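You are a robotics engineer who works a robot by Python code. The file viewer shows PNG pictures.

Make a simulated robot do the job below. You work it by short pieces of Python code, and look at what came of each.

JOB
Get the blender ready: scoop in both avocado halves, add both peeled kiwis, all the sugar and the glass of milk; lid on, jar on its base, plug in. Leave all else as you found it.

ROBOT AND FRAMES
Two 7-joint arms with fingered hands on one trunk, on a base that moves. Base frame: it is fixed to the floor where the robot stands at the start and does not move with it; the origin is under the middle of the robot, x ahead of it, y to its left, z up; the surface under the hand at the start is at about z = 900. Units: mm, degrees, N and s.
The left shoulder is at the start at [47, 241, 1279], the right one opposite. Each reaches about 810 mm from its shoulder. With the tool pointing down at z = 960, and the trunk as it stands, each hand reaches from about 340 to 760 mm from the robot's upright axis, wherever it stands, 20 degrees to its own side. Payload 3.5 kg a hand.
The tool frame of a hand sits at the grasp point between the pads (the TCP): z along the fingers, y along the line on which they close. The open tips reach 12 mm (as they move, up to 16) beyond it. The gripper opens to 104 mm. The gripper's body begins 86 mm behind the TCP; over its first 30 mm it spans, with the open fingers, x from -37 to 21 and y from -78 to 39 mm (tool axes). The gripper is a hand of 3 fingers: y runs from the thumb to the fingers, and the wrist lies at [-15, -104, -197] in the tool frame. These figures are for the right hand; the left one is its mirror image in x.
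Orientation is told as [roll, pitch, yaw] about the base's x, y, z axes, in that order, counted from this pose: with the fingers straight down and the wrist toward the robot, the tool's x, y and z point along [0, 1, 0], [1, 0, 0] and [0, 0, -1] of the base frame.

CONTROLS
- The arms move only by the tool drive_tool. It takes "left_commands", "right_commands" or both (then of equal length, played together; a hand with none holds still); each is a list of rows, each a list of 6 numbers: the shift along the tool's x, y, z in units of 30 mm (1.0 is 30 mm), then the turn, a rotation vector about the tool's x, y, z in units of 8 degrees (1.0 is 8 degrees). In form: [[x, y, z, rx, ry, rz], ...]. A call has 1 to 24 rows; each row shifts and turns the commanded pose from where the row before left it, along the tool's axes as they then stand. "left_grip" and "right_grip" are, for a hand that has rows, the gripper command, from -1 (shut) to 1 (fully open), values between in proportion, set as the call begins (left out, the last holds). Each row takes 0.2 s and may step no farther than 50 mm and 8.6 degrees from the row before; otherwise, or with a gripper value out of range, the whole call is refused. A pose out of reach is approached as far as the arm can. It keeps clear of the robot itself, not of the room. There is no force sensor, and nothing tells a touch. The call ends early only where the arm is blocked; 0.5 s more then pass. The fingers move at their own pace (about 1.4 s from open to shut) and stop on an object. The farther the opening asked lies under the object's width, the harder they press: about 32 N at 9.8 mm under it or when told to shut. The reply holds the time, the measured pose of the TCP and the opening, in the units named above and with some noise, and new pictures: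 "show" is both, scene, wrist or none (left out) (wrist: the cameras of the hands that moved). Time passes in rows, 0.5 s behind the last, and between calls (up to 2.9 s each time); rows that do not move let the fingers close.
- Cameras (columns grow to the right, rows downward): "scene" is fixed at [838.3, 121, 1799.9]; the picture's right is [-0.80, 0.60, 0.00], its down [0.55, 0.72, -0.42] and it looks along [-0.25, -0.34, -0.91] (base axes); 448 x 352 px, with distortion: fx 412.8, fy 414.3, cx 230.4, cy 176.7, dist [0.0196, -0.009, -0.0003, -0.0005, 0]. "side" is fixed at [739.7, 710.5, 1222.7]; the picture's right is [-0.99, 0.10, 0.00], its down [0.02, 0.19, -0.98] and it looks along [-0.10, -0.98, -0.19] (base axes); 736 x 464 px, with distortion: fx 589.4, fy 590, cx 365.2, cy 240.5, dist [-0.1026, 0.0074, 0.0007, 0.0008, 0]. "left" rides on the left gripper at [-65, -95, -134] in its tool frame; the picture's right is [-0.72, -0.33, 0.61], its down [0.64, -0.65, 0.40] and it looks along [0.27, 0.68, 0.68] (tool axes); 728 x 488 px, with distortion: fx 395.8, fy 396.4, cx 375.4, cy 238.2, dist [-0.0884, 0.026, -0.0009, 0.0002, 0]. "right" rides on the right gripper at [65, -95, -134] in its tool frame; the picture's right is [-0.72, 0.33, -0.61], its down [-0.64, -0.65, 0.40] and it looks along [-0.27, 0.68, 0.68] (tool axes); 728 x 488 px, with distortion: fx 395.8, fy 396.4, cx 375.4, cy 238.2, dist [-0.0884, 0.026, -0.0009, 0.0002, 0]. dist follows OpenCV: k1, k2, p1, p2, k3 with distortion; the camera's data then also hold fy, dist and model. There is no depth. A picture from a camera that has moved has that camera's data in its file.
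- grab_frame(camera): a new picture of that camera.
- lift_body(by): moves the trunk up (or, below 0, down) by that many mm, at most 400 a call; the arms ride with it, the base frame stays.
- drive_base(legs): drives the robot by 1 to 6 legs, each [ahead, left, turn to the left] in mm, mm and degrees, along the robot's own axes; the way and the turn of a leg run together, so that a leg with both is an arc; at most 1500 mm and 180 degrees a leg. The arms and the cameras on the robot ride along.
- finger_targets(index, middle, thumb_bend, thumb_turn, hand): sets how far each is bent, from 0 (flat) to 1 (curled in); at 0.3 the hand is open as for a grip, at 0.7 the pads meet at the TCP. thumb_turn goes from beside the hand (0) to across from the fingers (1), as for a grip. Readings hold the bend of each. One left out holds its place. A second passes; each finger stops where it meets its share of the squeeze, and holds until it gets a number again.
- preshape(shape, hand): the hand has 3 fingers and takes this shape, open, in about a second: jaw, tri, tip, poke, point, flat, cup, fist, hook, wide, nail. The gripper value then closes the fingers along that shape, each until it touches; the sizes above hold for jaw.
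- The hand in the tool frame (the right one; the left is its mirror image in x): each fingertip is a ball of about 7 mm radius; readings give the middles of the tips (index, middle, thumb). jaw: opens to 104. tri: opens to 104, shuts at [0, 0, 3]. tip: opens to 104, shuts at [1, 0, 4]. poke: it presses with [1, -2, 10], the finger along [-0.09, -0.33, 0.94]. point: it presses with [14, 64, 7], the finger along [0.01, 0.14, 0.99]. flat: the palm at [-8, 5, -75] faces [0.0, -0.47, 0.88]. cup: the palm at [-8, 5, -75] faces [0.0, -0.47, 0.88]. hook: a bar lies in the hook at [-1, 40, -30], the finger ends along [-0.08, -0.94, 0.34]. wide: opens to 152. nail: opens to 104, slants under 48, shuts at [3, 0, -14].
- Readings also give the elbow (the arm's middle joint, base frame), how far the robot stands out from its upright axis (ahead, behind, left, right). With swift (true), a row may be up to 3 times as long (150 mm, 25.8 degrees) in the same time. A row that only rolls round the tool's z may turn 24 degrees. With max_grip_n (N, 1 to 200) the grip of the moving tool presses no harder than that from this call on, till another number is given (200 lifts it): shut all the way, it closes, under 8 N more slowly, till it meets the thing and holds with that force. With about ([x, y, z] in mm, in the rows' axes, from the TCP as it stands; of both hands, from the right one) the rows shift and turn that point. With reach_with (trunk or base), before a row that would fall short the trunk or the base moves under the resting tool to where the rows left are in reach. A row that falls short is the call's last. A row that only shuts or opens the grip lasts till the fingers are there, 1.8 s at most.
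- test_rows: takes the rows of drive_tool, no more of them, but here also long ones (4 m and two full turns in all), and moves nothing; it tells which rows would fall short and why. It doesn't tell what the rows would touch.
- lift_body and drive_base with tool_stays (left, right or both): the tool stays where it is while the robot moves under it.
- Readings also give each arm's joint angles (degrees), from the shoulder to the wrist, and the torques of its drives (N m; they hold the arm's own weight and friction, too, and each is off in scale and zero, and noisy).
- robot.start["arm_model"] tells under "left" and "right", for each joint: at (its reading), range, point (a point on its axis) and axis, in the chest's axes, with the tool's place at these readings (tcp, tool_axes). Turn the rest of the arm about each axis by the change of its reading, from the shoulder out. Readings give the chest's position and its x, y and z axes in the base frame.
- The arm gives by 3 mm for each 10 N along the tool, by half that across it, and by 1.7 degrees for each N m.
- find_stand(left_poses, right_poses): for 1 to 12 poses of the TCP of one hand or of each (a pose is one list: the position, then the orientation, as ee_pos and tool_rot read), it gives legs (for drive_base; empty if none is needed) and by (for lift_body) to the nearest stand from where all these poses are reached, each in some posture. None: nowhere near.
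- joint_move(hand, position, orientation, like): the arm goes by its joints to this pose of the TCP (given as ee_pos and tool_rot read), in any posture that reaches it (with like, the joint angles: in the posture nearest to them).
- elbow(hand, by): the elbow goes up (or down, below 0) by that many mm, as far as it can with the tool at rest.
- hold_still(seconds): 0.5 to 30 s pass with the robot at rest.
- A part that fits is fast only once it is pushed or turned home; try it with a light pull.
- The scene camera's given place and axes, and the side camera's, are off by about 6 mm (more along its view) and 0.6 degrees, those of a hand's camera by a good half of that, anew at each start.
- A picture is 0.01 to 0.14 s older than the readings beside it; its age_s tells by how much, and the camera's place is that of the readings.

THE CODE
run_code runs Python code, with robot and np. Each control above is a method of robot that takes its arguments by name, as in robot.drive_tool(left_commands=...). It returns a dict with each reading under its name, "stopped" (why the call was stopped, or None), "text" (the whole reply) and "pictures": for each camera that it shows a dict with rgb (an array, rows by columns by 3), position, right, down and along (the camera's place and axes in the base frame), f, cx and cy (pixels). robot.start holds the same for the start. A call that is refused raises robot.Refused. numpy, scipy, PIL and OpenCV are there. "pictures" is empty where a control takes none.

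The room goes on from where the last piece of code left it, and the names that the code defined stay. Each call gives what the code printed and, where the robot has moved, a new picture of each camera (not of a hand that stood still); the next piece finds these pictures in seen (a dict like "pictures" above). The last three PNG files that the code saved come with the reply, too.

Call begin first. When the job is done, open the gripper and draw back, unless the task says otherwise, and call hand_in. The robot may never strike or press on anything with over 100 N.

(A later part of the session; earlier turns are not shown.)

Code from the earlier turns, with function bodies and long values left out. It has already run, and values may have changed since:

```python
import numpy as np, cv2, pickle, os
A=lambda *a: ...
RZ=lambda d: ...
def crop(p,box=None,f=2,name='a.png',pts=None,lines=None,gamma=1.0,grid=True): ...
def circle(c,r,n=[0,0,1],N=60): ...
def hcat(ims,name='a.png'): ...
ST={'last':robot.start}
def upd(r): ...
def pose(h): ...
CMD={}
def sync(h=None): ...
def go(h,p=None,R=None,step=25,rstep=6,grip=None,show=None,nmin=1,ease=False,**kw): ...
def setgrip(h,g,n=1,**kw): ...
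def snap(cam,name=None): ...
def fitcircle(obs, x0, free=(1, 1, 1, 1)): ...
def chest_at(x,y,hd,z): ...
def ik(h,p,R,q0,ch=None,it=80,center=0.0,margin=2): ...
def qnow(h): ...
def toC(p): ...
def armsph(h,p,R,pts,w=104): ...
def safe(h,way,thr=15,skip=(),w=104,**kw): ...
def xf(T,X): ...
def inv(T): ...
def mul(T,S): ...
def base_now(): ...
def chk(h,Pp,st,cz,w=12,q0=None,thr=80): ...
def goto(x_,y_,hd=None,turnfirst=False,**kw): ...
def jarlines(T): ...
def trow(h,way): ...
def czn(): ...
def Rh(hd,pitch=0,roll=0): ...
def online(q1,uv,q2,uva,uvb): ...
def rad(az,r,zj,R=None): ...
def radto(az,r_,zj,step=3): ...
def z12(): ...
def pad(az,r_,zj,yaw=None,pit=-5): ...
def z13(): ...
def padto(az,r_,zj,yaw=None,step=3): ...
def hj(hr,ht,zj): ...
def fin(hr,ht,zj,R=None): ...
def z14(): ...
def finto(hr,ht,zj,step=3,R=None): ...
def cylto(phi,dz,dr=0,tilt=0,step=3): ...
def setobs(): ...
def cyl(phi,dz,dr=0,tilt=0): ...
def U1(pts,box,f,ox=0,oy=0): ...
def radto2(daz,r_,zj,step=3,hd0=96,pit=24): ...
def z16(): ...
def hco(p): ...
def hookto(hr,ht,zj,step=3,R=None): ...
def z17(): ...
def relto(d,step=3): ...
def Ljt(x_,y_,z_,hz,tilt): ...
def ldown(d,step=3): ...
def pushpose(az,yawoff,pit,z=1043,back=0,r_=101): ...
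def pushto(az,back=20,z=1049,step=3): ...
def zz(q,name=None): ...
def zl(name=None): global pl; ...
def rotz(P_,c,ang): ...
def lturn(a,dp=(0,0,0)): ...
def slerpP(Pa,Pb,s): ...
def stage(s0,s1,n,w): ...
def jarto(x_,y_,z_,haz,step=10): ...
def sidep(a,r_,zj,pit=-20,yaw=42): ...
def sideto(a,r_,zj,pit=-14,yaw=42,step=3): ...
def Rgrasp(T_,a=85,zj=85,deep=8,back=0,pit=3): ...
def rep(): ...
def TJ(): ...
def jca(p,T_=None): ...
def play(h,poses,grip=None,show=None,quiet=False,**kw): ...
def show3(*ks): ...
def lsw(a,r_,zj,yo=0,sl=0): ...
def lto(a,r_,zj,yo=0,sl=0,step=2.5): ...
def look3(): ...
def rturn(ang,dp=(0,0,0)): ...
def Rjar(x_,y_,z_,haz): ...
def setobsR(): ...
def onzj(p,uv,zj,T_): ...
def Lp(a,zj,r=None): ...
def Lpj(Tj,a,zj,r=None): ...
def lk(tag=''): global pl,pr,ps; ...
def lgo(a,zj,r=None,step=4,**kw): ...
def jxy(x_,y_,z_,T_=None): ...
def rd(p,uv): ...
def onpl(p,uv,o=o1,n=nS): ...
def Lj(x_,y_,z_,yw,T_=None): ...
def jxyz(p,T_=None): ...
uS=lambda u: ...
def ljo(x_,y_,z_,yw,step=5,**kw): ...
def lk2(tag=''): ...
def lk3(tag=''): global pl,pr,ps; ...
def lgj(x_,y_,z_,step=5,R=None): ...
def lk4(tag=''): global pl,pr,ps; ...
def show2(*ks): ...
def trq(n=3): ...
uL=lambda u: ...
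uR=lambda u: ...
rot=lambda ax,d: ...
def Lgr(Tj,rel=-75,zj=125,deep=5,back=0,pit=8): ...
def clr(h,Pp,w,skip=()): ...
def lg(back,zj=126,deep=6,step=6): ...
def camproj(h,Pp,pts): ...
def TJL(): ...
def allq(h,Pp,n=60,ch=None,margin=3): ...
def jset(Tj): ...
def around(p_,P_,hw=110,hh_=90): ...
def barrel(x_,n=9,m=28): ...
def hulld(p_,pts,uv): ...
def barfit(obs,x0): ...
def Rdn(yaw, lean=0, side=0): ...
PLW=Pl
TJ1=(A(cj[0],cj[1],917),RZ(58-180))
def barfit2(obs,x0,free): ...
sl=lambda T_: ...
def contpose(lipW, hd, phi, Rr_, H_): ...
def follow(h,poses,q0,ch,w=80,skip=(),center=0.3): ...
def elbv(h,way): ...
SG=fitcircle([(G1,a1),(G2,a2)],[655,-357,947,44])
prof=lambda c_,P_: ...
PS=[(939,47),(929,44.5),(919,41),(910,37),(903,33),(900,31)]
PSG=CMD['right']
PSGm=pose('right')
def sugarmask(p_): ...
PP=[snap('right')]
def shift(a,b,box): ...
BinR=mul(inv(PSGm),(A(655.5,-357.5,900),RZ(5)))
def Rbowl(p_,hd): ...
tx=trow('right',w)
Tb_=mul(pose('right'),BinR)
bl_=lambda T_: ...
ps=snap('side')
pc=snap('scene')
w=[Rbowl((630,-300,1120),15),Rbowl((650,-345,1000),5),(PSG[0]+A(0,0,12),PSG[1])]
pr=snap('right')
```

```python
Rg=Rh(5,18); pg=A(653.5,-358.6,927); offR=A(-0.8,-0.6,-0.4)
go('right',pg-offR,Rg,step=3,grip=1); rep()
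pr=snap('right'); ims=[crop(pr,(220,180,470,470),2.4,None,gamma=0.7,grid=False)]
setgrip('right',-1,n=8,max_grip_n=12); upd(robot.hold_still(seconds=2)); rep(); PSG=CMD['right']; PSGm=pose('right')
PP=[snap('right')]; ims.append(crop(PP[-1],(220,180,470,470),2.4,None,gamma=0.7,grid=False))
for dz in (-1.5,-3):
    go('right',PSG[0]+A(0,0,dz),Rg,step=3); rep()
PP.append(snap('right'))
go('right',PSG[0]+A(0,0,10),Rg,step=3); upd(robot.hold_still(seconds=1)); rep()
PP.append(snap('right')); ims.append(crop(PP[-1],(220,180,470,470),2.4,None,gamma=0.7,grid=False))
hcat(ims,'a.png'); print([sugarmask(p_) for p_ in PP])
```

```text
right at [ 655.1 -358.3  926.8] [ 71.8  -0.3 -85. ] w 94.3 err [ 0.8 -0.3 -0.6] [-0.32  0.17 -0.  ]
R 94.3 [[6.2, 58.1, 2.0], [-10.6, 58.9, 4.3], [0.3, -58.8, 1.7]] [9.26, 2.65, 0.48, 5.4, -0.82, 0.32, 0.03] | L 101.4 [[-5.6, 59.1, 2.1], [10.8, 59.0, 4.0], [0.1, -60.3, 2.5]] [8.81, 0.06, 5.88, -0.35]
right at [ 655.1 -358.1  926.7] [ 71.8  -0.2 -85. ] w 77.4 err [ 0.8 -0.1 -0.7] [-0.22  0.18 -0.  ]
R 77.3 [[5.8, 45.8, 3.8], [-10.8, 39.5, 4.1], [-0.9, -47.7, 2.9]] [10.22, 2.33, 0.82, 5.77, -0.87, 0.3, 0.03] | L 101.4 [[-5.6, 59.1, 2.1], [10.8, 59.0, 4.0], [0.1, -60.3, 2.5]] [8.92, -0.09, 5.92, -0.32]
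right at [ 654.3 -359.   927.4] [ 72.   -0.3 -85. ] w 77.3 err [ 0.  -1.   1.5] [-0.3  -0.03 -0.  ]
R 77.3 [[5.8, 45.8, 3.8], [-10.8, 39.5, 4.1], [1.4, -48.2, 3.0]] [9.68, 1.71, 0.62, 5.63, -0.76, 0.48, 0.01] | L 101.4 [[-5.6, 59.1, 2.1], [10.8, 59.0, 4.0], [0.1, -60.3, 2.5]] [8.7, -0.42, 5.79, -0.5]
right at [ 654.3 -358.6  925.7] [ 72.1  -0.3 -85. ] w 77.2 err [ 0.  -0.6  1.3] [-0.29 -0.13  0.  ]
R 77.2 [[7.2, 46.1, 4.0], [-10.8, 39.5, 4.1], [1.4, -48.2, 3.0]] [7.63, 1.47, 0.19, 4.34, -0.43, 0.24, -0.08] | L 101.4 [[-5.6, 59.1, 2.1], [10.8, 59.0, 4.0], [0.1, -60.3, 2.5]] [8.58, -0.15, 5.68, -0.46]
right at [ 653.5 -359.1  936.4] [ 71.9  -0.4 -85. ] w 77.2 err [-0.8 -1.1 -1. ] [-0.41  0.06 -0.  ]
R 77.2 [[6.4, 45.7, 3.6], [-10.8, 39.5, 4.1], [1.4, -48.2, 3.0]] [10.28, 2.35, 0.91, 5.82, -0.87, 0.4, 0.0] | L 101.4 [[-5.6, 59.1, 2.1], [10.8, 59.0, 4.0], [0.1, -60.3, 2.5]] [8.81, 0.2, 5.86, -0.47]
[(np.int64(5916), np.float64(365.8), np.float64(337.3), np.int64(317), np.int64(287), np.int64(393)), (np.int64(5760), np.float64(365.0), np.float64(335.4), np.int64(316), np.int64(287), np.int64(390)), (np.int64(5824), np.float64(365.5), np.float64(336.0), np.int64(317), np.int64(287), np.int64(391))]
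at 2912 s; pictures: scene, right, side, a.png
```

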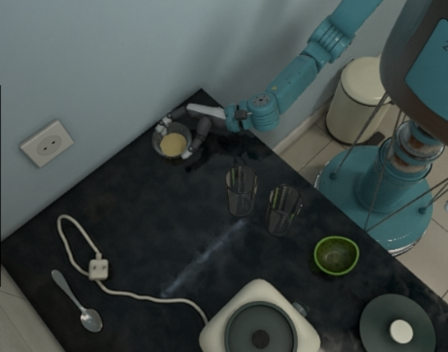

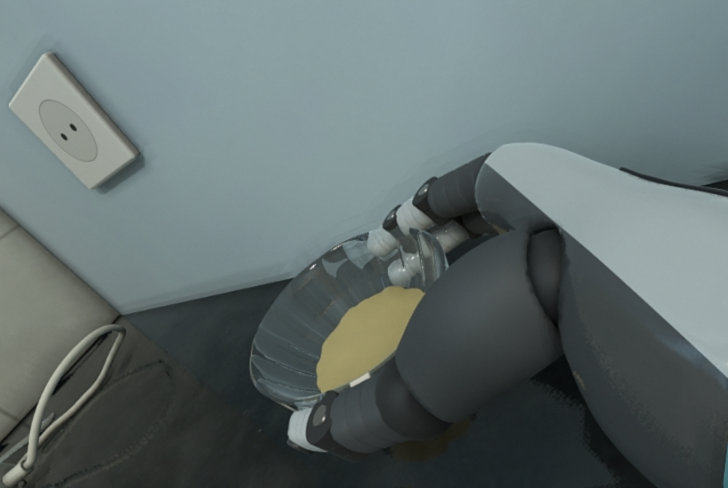

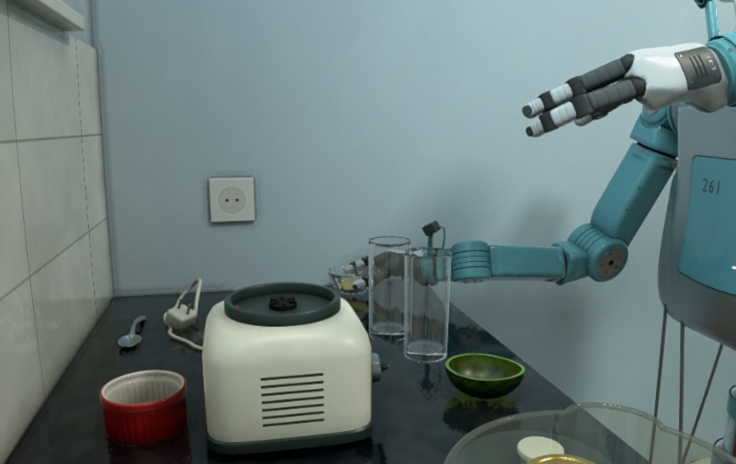

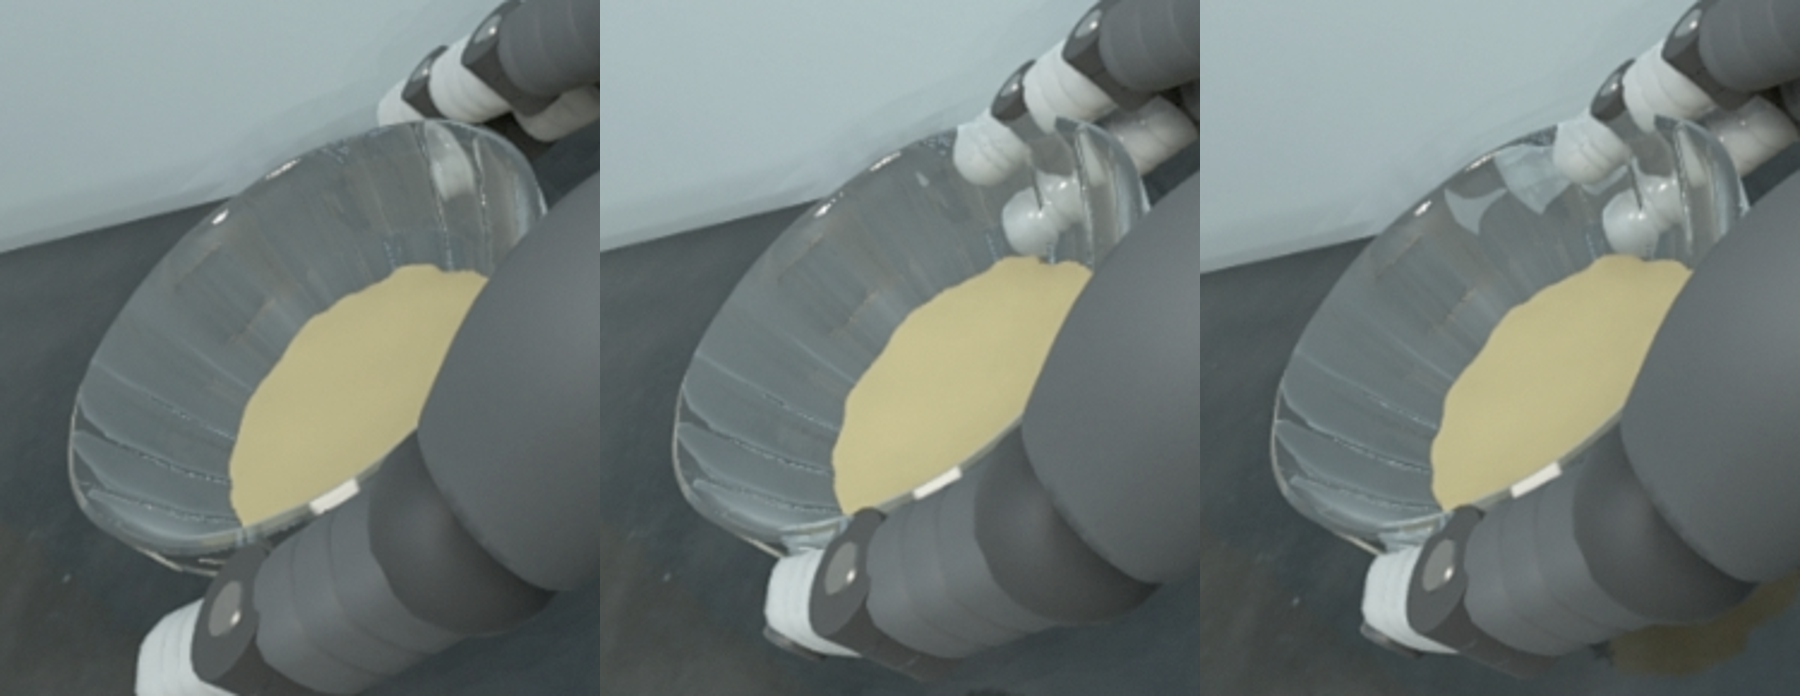

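```python
a3=U1(A([(1273,440),(1290,365),(1350,270),(1423,205),(1500,155),(1560,127),(1690,123),(1735,170),(1535,485),(1400,532),(1330,530),(1285,492)])-A(1200,0),(220,180,470,470),2.4)
cS=fitcircle([(PP[-1],a3)],[657,-359,950,46.8],(1,1,1,0))
Pn=pose('right'); BinR=mul(inv(Pn),(A(cS[0],cS[1],cS[2]-40),RZ(5))); print(BinR[0],Pn[0])
def contpose2(lipW,hd,phi,Rr_,H_,al):   # lip at azimuth al from the heading
    Rc=RZ(hd)@rot(RZ(al+90)@A(1,0,0),phi); return (A(lipW)-Rc@(RZ(al)@A(Rr_,0,0)+A(0,0,H_)),Rc)
print(contpose2((0,0,0),0,60,47,40,-90)[1][:,2])
def jarclear(Pp,w,extra=None):
    S_=[(c_,r_,n_) for c_,r_,n_ in armsph('right',*Pp,None,w)]+([(c_,1,'cont') for c_ in extra] if extra is not None else [])
    best=(999,'')
    for c_,r_,n_ in S_:
        d_=c_-TJ1[0]; rr=np.hypot(d_[0],d_[1]); az=(np.degrees(np.arctan2(d_[1],d_[0]))-238+180)%360-180
        ro=76 if abs(az)<30 else 62; dz=d_[2]-174
        dd=(np.hypot(max(rr-ro,57-rr,0),dz) if dz>0 else max(rr-ro,57-rr,0))-r_
        dt=np.linalg.norm(d_-A(-24,56.5,183))-r_
        if dd<best[0]: best=(round(dd),n_)
        if dt<best[0]: best=(round(dt),n_+'/tail')
    return best
bowlpts=np.vstack([circle(A(0,0,z_-899),r_,N=24) for z_,r_ in PS])
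def sugarpath(hd,al,phis,aim=(-8,-14),back=18):
    d_=RZ(hd+al)@A(1,0,0); out=[]
    for ph in phis:
        lp=TJ1[0]+A(aim[0],aim[1],174+np.interp(ph,[0,45,70,130],[62,40,26,26]))-d_*np.interp(ph,[0,70,100,130],[back+4,back,back-6,back-10])
        out.append(contpose2(lp,hd,ph,47,40,al))
    return out
for stx in [(60,380,20),(30,400,15),(0,450,0),(60,420,10),(100,420,20)]:
  ch=chest_at(*stx,1258)
  for hd,al in [(55,-65),(70,-65),(85,-65),(70,-55)]:
    cs=sugarpath(hd,al,range(0,127,9)); ps2=[mul(c_,inv(BinR)) for c_ in cs]
    q1,e=ik('right',*ps2[0],A(40,20,-40,110,-10,-80,110),ch,it=200,center=0.3)
    wr,mg,qs,cl=follow('right',ps2,q1,ch,skip=('jar','jarh'))
    print(stx,hd,al,round(wr,1),int(mg.min()),qs[0].round().astype(int).tolist(),qs[-1].round().astype(int).tolist(),cl,min(jarclear(p_,78,xf(c_,bowlpts)) for p_,c_ in zip(ps2,cs)))
```

```text
circle [ 659.16 -358.44  948.76   46.8 ] rms px 0.8140933878149361
[-24.41  -0.31  13.97] [ 653.5 -359.1  936.3]
[ 0.   -0.87  0.5 ]
(60, 380, 20) 55 -65 55.4 2 [28, -1, -44, 126, -37, -86, 113] [96, 4, -61, 8, 116, -113, 132] {} (13, 'hand8')
(60, 380, 20) 70 -65 46.1 3 [28, 12, -36, 133, -12, -77, 109] [95, 9, -66, 21, 121, -110, 130] {} (13, 'hand8')
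(60, 380, 20) 85 -65 83.2 3 [30, 27, -29, 132, 15, -62, 103] [97, 8, -76, 23, 128, -109, 121] {} (13, 'hand8')
(60, 380, 20) 70 -55 92.5 3 [27, 14, -35, 135, -10, -77, 109] [101, 6, -82, 21, 129, -109, 122] {} (17, 'hand8')
(30, 400, 15) 55 -65 36.8 2 [33, 1, -43, 121, -29, -82, 115] [92, 7, -53, 20, 110, -111, 137] {} (13, 'hand8')
(30, 400, 15) 70 -65 69.7 3 [33, 13, -36, 126, -5, -71, 108] [95, 5, -57, 19, 108, -112, 127] {} (13, 'hand8')
(30, 400, 15) 85 -65 105.7 2 [36, 27, -31, 123, 23, -56, 99] [98, 4, -63, 19, 107, -112, 115] {} (13, 'hand8')
(30, 400, 15) 70 -55 110.6 2 [32, 15, -34, 127, -3, -70, 108] [100, 3, -68, 20, 107, -112, 118] {} (17, 'hand8')
(0, 450, 0) 55 -65 104.5 2 [41, -1, -47, 109, -17, -71, 116] [96, -7, -45, 9, 95, -113, 128] {} (13, 'hand8')
(0, 450, 0) 70 -65 127.4 2 [43, 9, -42, 111, 8, -59, 104] [96, -4, -60, 19, 107, -111, 122] {} (13, 'hand8')
(0, 450, 0) 85 -65 156.3 2 [50, 20, -43, 104, 39, -45, 88] [99, -6, -67, 19, 107, -111, 109] {} (13, 'hand8')
(0, 450, 0) 70 -55 160.4 2 [42, 11, -41, 112, 10, -58, 103] [103, -8, -79, 19, 118, -110, 111] {} (17, 'hand8')
(60, 420, 10) 55 -65 34.8 2 [31, -1, -47, 125, -30, -83, 114] [96, -3, -60, 8, 115, -113, 130] {} (13, 'hand8')
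(60, 420, 10) 70 -65 61.2 2 [32, 12, -40, 130, -5, -72, 108] [99, -5, -65, 4, 114, -113, 119] {} (13, 'hand8')
(60, 420, 10) 85 -65 96.8 4 [35, 25, -34, 126, 23, -57, 99] [97, 2, -70, 24, 120, -110, 119] {} (13, 'hand8')
(60, 420, 10) 70 -55 103.2 2 [31, 14, -38, 131, -3, -72, 107] [103, -9, -75, 4, 113, -113, 110] {} (17, 'hand8')
(100, 420, 20) 55 -65 76.7 2 [20, 0, -45, 138, -41, -88, 108] [89, 30, -72, 57, 134, -98, 149] {} (13, 'hand8')
(100, 420, 20) 70 -65 65.6 2 [16, 7, -31, 142, -15, -76, 98] [104, 14, -112, 28, 162, -113, 121] {} (13, 'hand8')
(100, 420, 20) 85 -65 74.2 2 [18, 25, -19, 142, 19, -65, 95] [107, 13, -119, 32, 162, -113, 111] {} (13, 'hand8')
(100, 420, 20) 70 -55 135.1 2 [16, 10, -29, 142, -12, -74, 100] [111, 7, -138, 30, 162, -113, 110] {} (17, 'hand8')
at 2912 s; pictures: none, as the robot has not moved
```

```python
for stx in [(60,380,20),(0,400,10),(60,330,20),(120,400,30)]:
  ch=chest_at(*stx,1258)
  for hd,al in [(45,62),(60,62),(75,62)]:
    cs=sugarpath(hd,al,range(0,136,9)); ps2=[mul(c_,inv(BinR)) for c_ in cs]
    q1,e=ik('right',*ps2[0],A(40,20,-40,110,-10,-80,110),ch,it=200,center=0.3)
    wr,mg,qs,cl=follow('right',ps2,q1,ch,skip=('jar','jarh'))
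    print(stx,hd,al,round(wr,1),int(mg.min()),qs[0].round().astype(int).tolist(),qs[-1].round().astype(int).tolist(),cl,[jarclear(p_,78,xf(c_,bowlpts)) for p_,c_ in zip(ps2,cs)][::3])
```

```text
(60, 380, 20) 45 62 0.0 21 [30, 6, -31, 123, -32, -83, 114] [44, 4, -60, 102, -62, -72, 14] {} [(22, 'cont'), (20, 'cont'), (24, 'hand11'), (22, 'hand11'), (29, 'hand11'), (30, 'hand10')]
(60, 380, 20) 60 62 0.0 22 [33, 16, -27, 122, -9, -71, 110] [47, 18, -64, 112, -51, -63, 21] {} [(22, 'cont'), (20, 'cont'), (24, 'hand11'), (22, 'hand11'), (29, 'hand11'), (29, 'hand10')]
(60, 380, 20) 75 62 0.0 24 [37, 26, -25, 114, 15, -57, 103] [50, 30, -65, 117, -45, -47, 31] {} [(22, 'cont'), (20, 'cont'), (24, 'hand11'), (22, 'hand11'), (29, 'hand11'), (29, 'hand10')]
(0, 400, 10) 45 62 0.0 25 [42, 3, -35, 103, -23, -72, 118] [61, 2, -73, 85, -51, -68, 31] {} [(22, 'cont'), (20, 'cont'), (24, 'hand11'), (22, 'hand11'), (29, 'hand11'), (30, 'hand10')]
(0, 400, 10) 60 62 0.0 34 [45, 11, -32, 100, -1, -58, 108] [63, 14, -75, 95, -47, -55, 37] {} [(22, 'cont'), (20, 'cont'), (24, 'hand11'), (22, 'hand11'), (29, 'hand11'), (29, 'hand10')]
(0, 400, 10) 75 62 0.0 41 [53, 19, -36, 89, 26, -43, 94] [58, 21, -67, 98, -49, -32, 43] {} [(22, 'cont'), (20, 'cont'), (24, 'hand11'), (22, 'hand11'), (29, 'hand11'), (29, 'hand10')]
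(60, 330, 20) 45 62 0.0 20 [35, 0, -36, 114, -37, -83, 118] [52, -2, -66, 90, -60, -75, 20] {} [(22, 'cont'), (20, 'cont'), (24, 'hand11'), (22, 'hand11'), (29, 'hand11'), (30, 'hand10')]
(60, 330, 20) 60 62 0.0 29 [37, 10, -32, 115, -15, -71, 113] [53, 10, -69, 102, -51, -65, 24] {} [(22, 'cont'), (20, 'cont'), (24, 'hand11'), (22, 'hand11'), (29, 'hand11'), (29, 'hand10')]
(60, 330, 20) 75 62 0.0 32 [41, 18, -30, 109, 9, -58, 104] [56, 22, -71, 109, -46, -51, 33] {} [(22, 'cont'), (20, 'cont'), (24, 'hand11'), (22, 'hand11'), (29, 'hand11'), (29, 'hand10')]
(120, 400, 30) 45 62 8.2 2 [11, -3, -21, 142, -46, -81, 100] [25, 6, -51, 122, -73, -72, 1] {'counter': (25, 'fore0.0')} [(22, 'cont'), (20, 'cont'), (24, 'hand11'), (22, 'hand11'), (29, 'hand11'), (30, 'hand10')]
(120, 400, 30) 60 62 11.1 2 [13, 8, -9, 142, -14, -75, 95] [24, 19, -50, 132, -60, -63, 4] {'counter': (22, 'fore0.0')} [(22, 'cont'), (20, 'cont'), (24, 'hand11'), (22, 'hand11'), (29, 'hand11'), (29, 'hand10')]
(120, 400, 30) 75 62 0.0 2 [16, 37, -10, 138, 11, -65, 111] [30, 38, -54, 138, -49, -56, 19] {} [(22, 'cont'), (20, 'cont'), (24, 'hand11'), (22, 'hand11'), (29, 'hand11'), (29, 'hand10')]
at 2912 s; pictures: none, as the robot has not moved
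```

```python
w=[Rbowl((655,-345,1000),5),Rbowl((635,-300,1120),15),Rbowl((610,-230,1150),28)]
safe('right',w,w=80,thr=12,skip=('sugar',),step=14,rstep=3,ease=True); rep()
pr=snap('right'); sm=sugarmask(pr); print(sm)
if abs(sm[2]-336)<4 and abs(sm[1]-365.5)<4:
    goto(60,330,20); sync('left'); sync('right'); rep()
    st_=base_now(); cz_=czn(); print(st_,cz_,pose('right')[0],pose('left')[0],sugarmask(snap('right')))
    print(chk('left',PLW,st_,cz_))
```

```text
right at [ 604.5 -233.3 1176.5] [ 71.8  -0.3 -61.9] w 76.8 err [-0.55 -0.48 -1.04] [-0.05  0.09  0.1 ]
R 76.8 [[5.4, 45.8, 4.3], [-10.8, 39.5, 4.1], [0.5, -47.5, 3.0]] [11.23, 1.08, 1.16, 4.7, -0.55, 0.93, -0.02] | L 101.4 [[-5.6, 59.1, 2.1], [10.8, 59.0, 4.0], [0.1, -60.3, 2.5]] [8.9, -0.18, 5.63, -0.57]
(np.int64(6143), np.float64(365.4), np.float64(337.3), np.int64(316), np.int64(287), np.int64(393))
base [57.8, 327.3, 19.6]
R 77.1 [[5.4, 45.8, 4.3], [-10.8, 39.5, 4.1], [0.5, -47.5, 3.0]] [10.52, 1.92, 1.18, 4.52, -0.41, 1.11, 0.0] | L 101.4 [[-5.6, 59.1, 2.1], [10.8, 59.0, 4.0], [0.1, -60.3, 2.5]] [9.14, -0.54, 5.78, -0.55]
[ 57.8 327.3  19.6] 1261.1 [ 689.3  307.9 1176.9] [ 482.3  675.9 1229.4] (np.int64(6233), np.float64(364.5), np.float64(337.3), np.int64(315), np.int64(287), np.int64(393))
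([90, 73, -96, 108, 126, -18, 26], 0.1, {})
at 2924 s; pictures: scene, right, left, side
```

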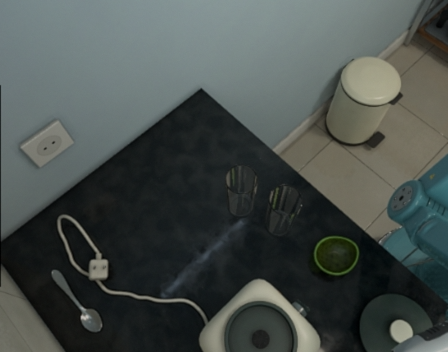

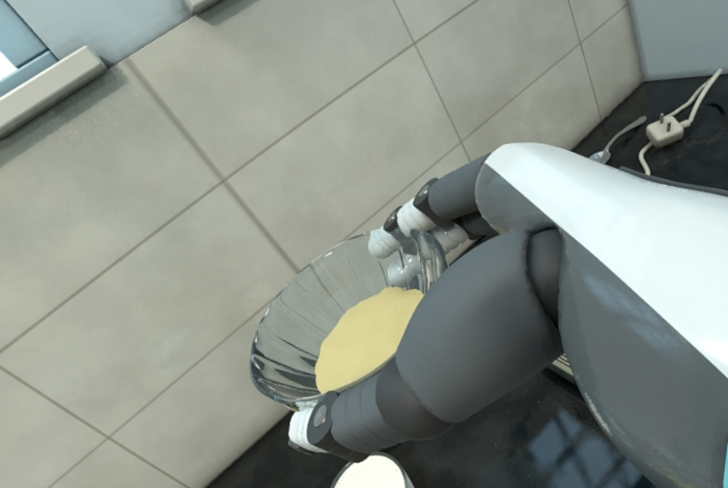

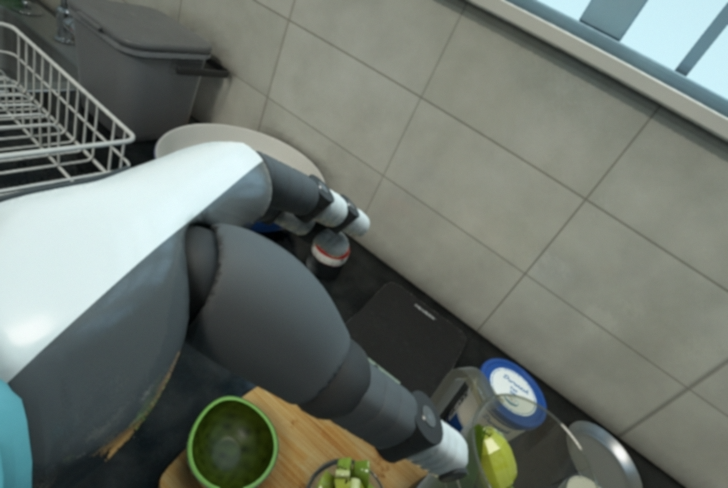

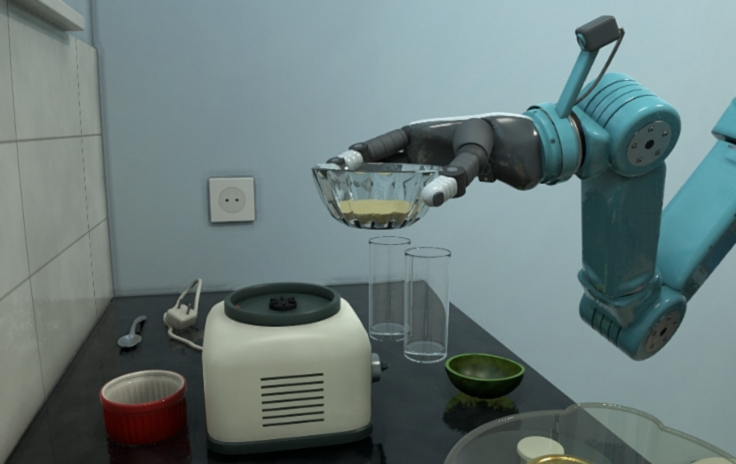

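```python
tx=trow('left',[PLW]); print(tx.split('\n')[0])
safe('left',[PLW])
def sugarpath(hd,al,phis,aim=(-8,-14),back=18):
    d_=RZ(hd+al)@A(1,0,0); out=[]
    for ph in phis:
        lp=TJ1[0]+A(aim[0],aim[1],174+np.interp(ph,[0,45,70,130],[62,34,18,16]))-d_*np.interp(ph,[0,70,100,130],[back+2,back,back-5,back-10])
        out.append(contpose2(lp,hd,ph,47,40,al))
    return out
SP_=lambda phis: [mul(c_,inv(BinR)) for c_ in sugarpath(60,62,phis)]
cs=sugarpath(60,62,range(0,136,9)); print([jarclear(mul(c_,inv(BinR)),78,xf(c_,bowlpts)) for c_ in cs])
w=[Rbowl((670,400,1150),52),SP_([0])[0]]
print(trow('right',w+SP_(range(9,136,9))).split('\n')[0])
safe('right',w,w=80,thr=12,skip=('jar','jarh'),step=14,rstep=3,ease=True)
play('right',SP_(np.arange(3,31,3))); rep()
pr=snap('right'); pl=snap('left')
Tb_=mul(pose('right'),BinR)
crop(pl,(420,100,728,400),3,'a.png',gamma=0.8,lines=jarlines(TJ1)[:1]+[xf(Tb_,circle(A(0,0,40),47))],grid=False)
crop(pr,(100,150,520,488),2.3,'b.png',gamma=0.8,lines=jarlines(TJ1)[:1]+[xf(Tb_,circle(A(0,0,40),47))],grid=False)
```

```text
every row is in reach
left at [ 469.1  694.2 1108.6] [-60.    0.   19.9] w 101.4 err [-1.85  0.67  0.64] [ 0.  -0.  -0.1]
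[(22, 'cont'), (20, 'cont'), (18, 'cont'), (17, 'cont'), (17, 'cont'), (17, 'cont'), (17, 'hand11'), (14, 'hand11'), (12, 'hand11'), (14, 'hand11'), (16, 'hand11'), (18, 'hand11'), (20, 'hand11'), (22, 'hand11'), (21, 'hand10'), (19, 'hand10')]
every row is in reach
right at [ 655.4  463.9 1139.9] [ 71.7  -0.6 -30. ] w 77.4 err [-0.33  1.2  -0.64] [-0.32 -0.16 -0.  ]
right at [ 656.1  464.1 1148.5] [ 56.8 -26.6 -26.6] w 77.3 err [1.06 0.29 0.05] [ 0.03 -0.14 -0.19]
R 77.3 [[6.0, 45.5, 3.8], [-10.8, 39.5, 4.1], [0.5, -47.7, 3.4]] [11.94, -0.11, 3.13, 4.41, -0.88, 0.7, 0.02] | L 101.4 [[-5.6, 59.1, 2.1], [10.8, 59.0, 4.0], [0.1, -60.3, 2.5]] [8.9, 0.93, 6.8, 0.76]
at 2933 s; pictures: scene, right, left, side, a.png, b.png
```

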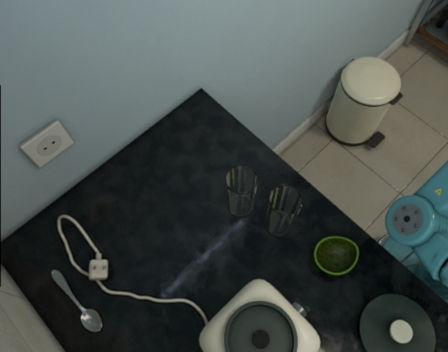

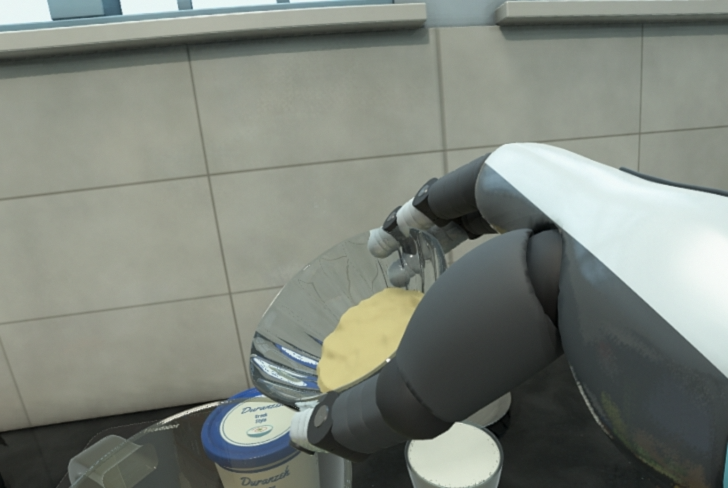

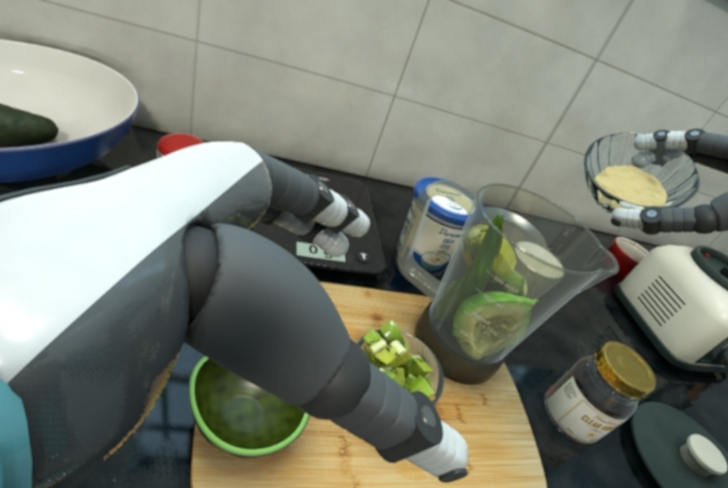

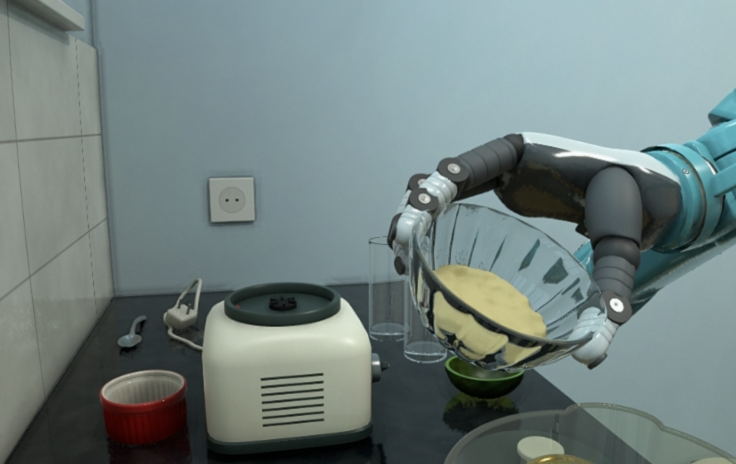

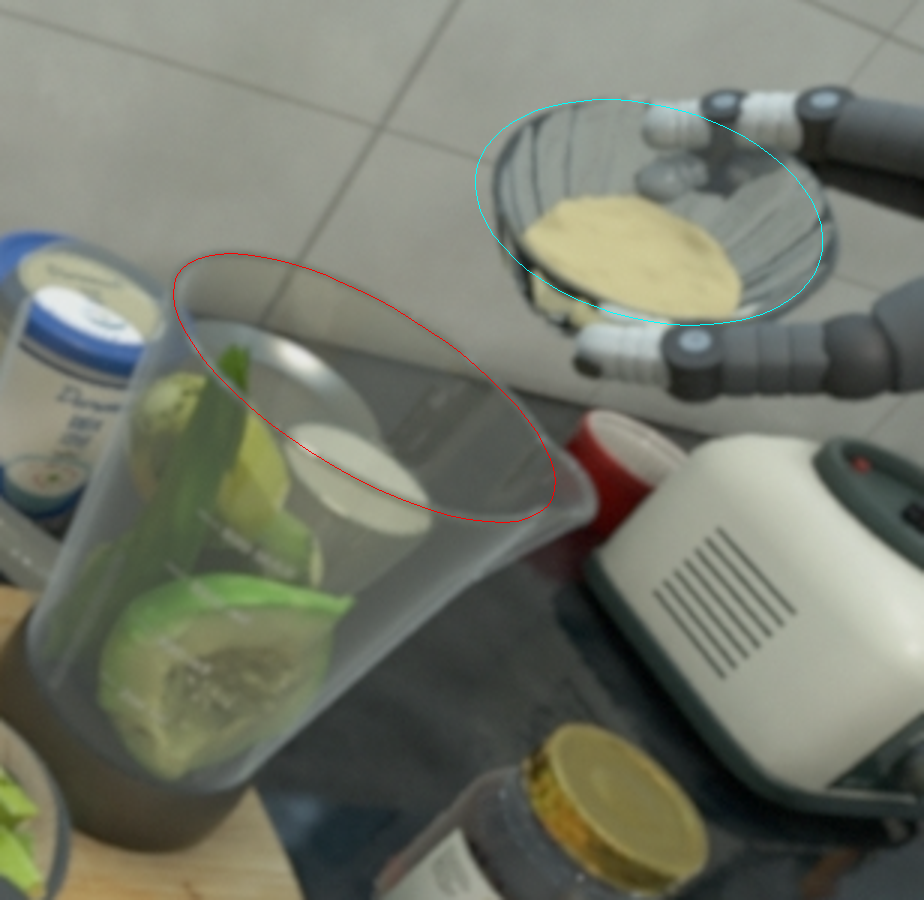

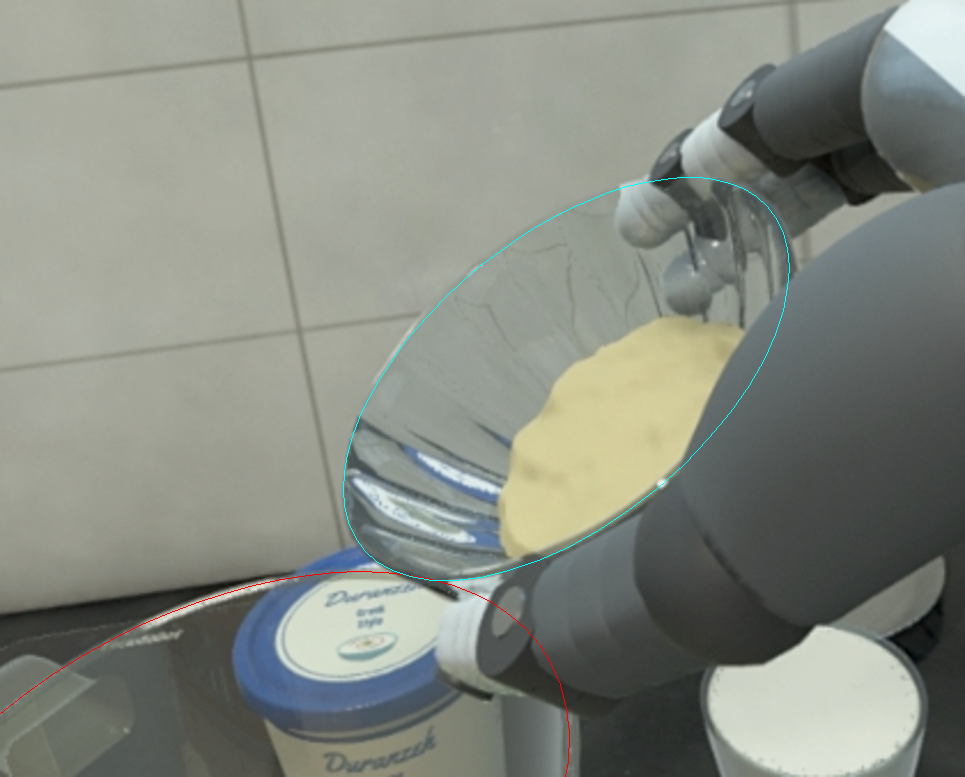

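```python
SP_=lambda phis: [mul(c_,inv(BinR)) for c_ in sugarpath(60,62,phis,aim=(-9,-10))]
def look3(tag=''):
    global pr,pl,ps
    pr=snap('right'); pl=snap('left'); ps=snap('side'); print(tag,ST['last']['right_gripper_width'],ST['last']['right_fingertips'])
    return [crop(pl,(420,110,728,400),2,None,gamma=0.8,grid=False),crop(pr,(130,180,470,488),1.88,None,gamma=0.8,grid=False),crop(ps,(380,170,736,464),1.97,None,gamma=0.8,grid=False)]
play('right',SP_(np.arange(32,51,2))); k1=look3(50)
play('right',SP_(np.arange(51.5,60.1,1.5))); k2=look3(60)
hcat(k1,'a.png'); hcat(k2,'b.png')
```

```text
right at [ 651.6  473.8 1152. ] [ 42.3 -42.9 -18.1] w 77.2 err [ 2.   -1.11  0.05] [-0.19 -0.02 -0.06]
50 77.2 [[6.0, 45.5, 3.8], [-10.8, 39.5, 4.1], [2.3, -48.1, 3.2]]
right at [ 647.   481.  1151.2] [ 33.9 -49.3 -12.1] w 77.2 err [ 0.31  1.44 -1.13] [ 0.16  0.09 -0.13]
60 77.2 [[6.0, 45.5, 3.8], [-10.8, 39.5, 4.1], [0.1, -48.8, 2.9]]
at 2938 s; pictures: scene, right, side, a.png, b.png
```

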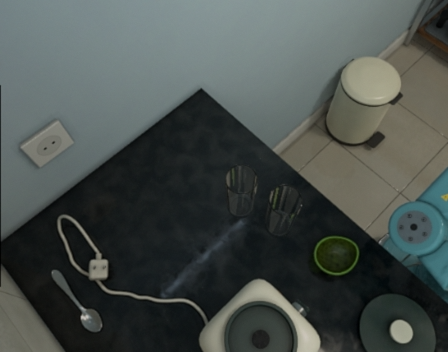

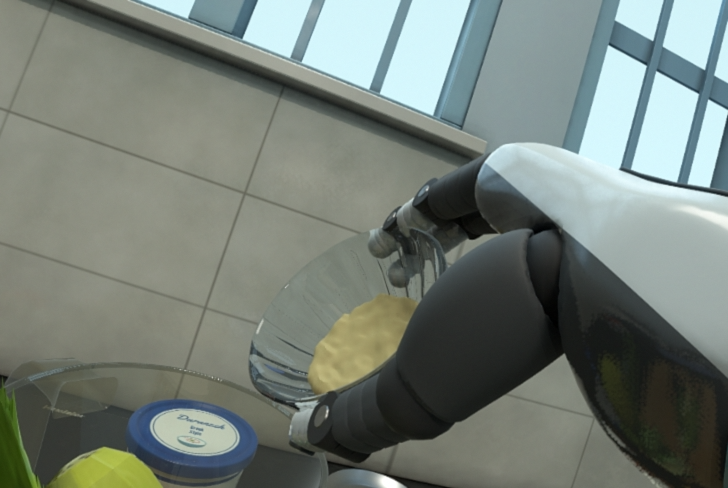

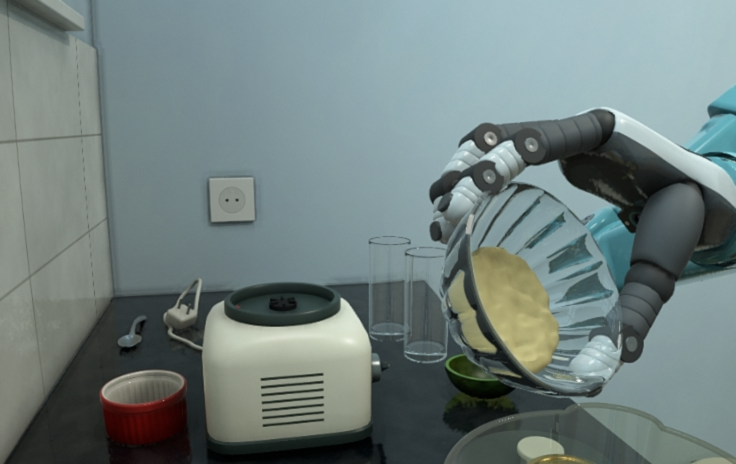

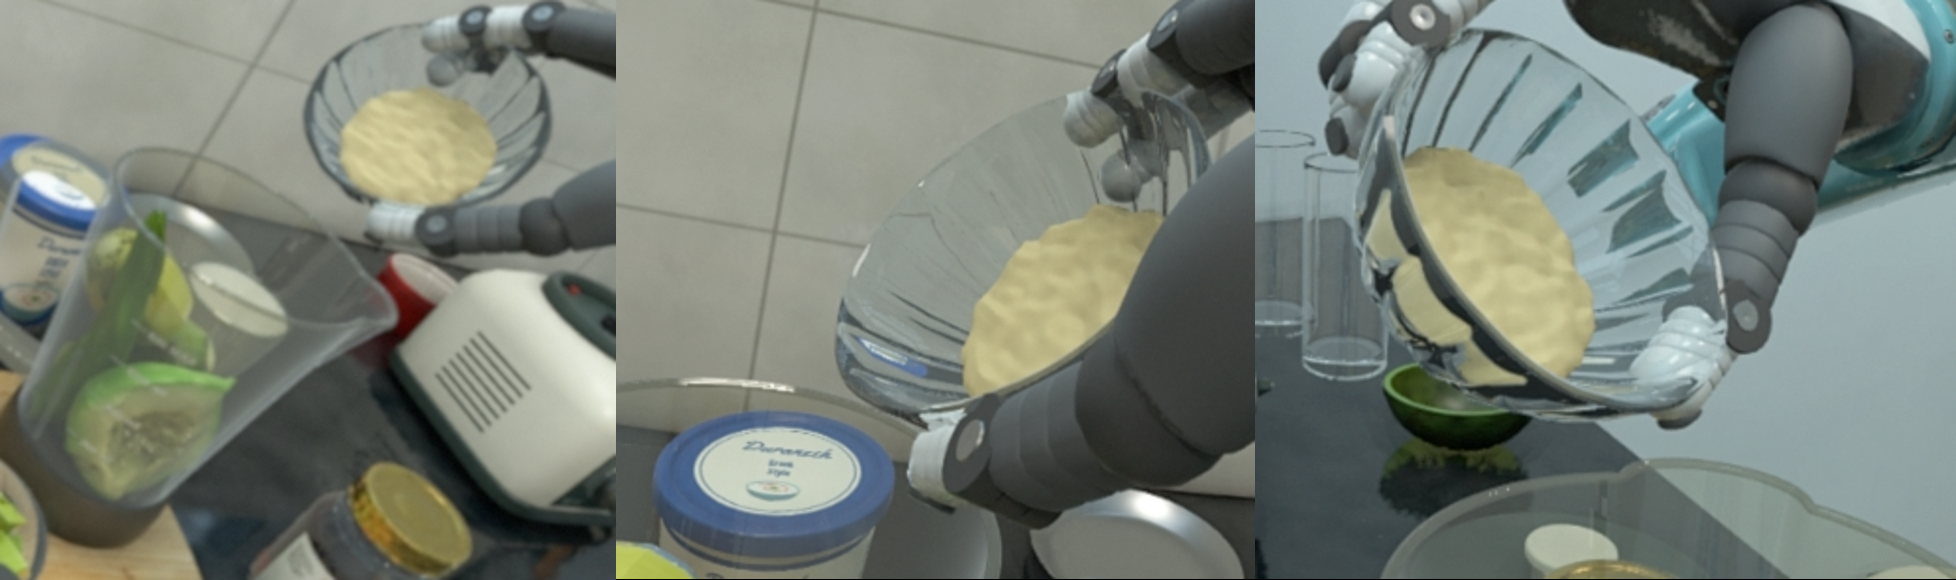

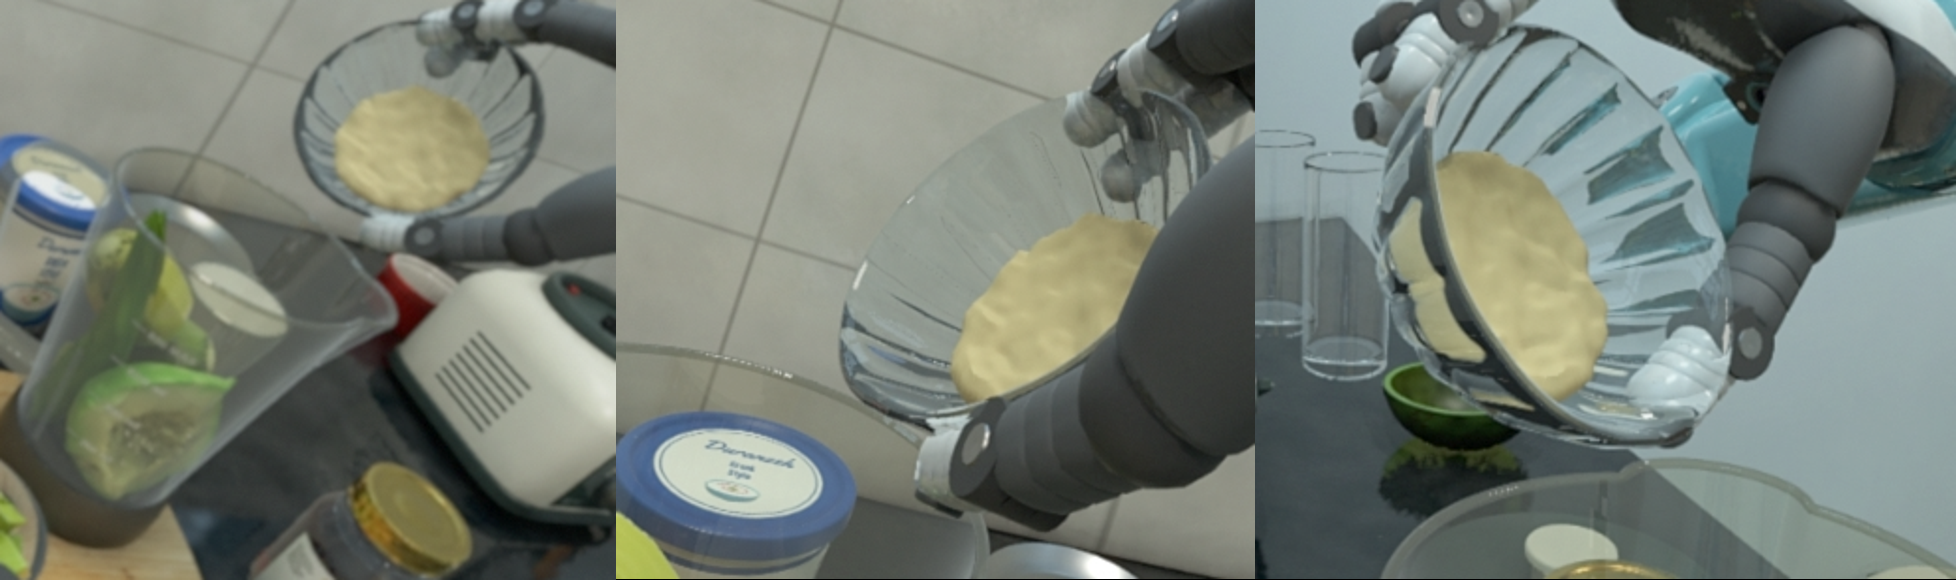

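```python
play('right',SP_(np.arange(61.5,75.1,1.5))); k1=look3(75)
play('right',SP_(np.arange(76.25,90.1,1.25))); k2=look3(90)
hcat(k1,'a.png'); hcat(k2,'b.png')
```

```text
right at [ 640.1  491.  1153.2] [ 11.1 -58.8   6.9] w 74.0 err [ 0.06  0.79 -0.53] [-0.03 -0.13  0.28]
75 74.0 [[6.1, 45.8, 4.3], [-10.4, 39.1, 4.0], [0.1, -48.8, 2.9]]
right at [ 632.1  503.1 1158.6] [-18.6 -62.2  32.5] w 74.0 err [-0.    0.19  0.45] [ 0.13 -0.15 -0.08]
90 74.0 [[6.1, 45.8, 4.3], [-10.4, 39.1, 4.0], [0.1, -48.8, 2.9]]
at 2944 s; pictures: scene, right, side, a.png, b.png
```

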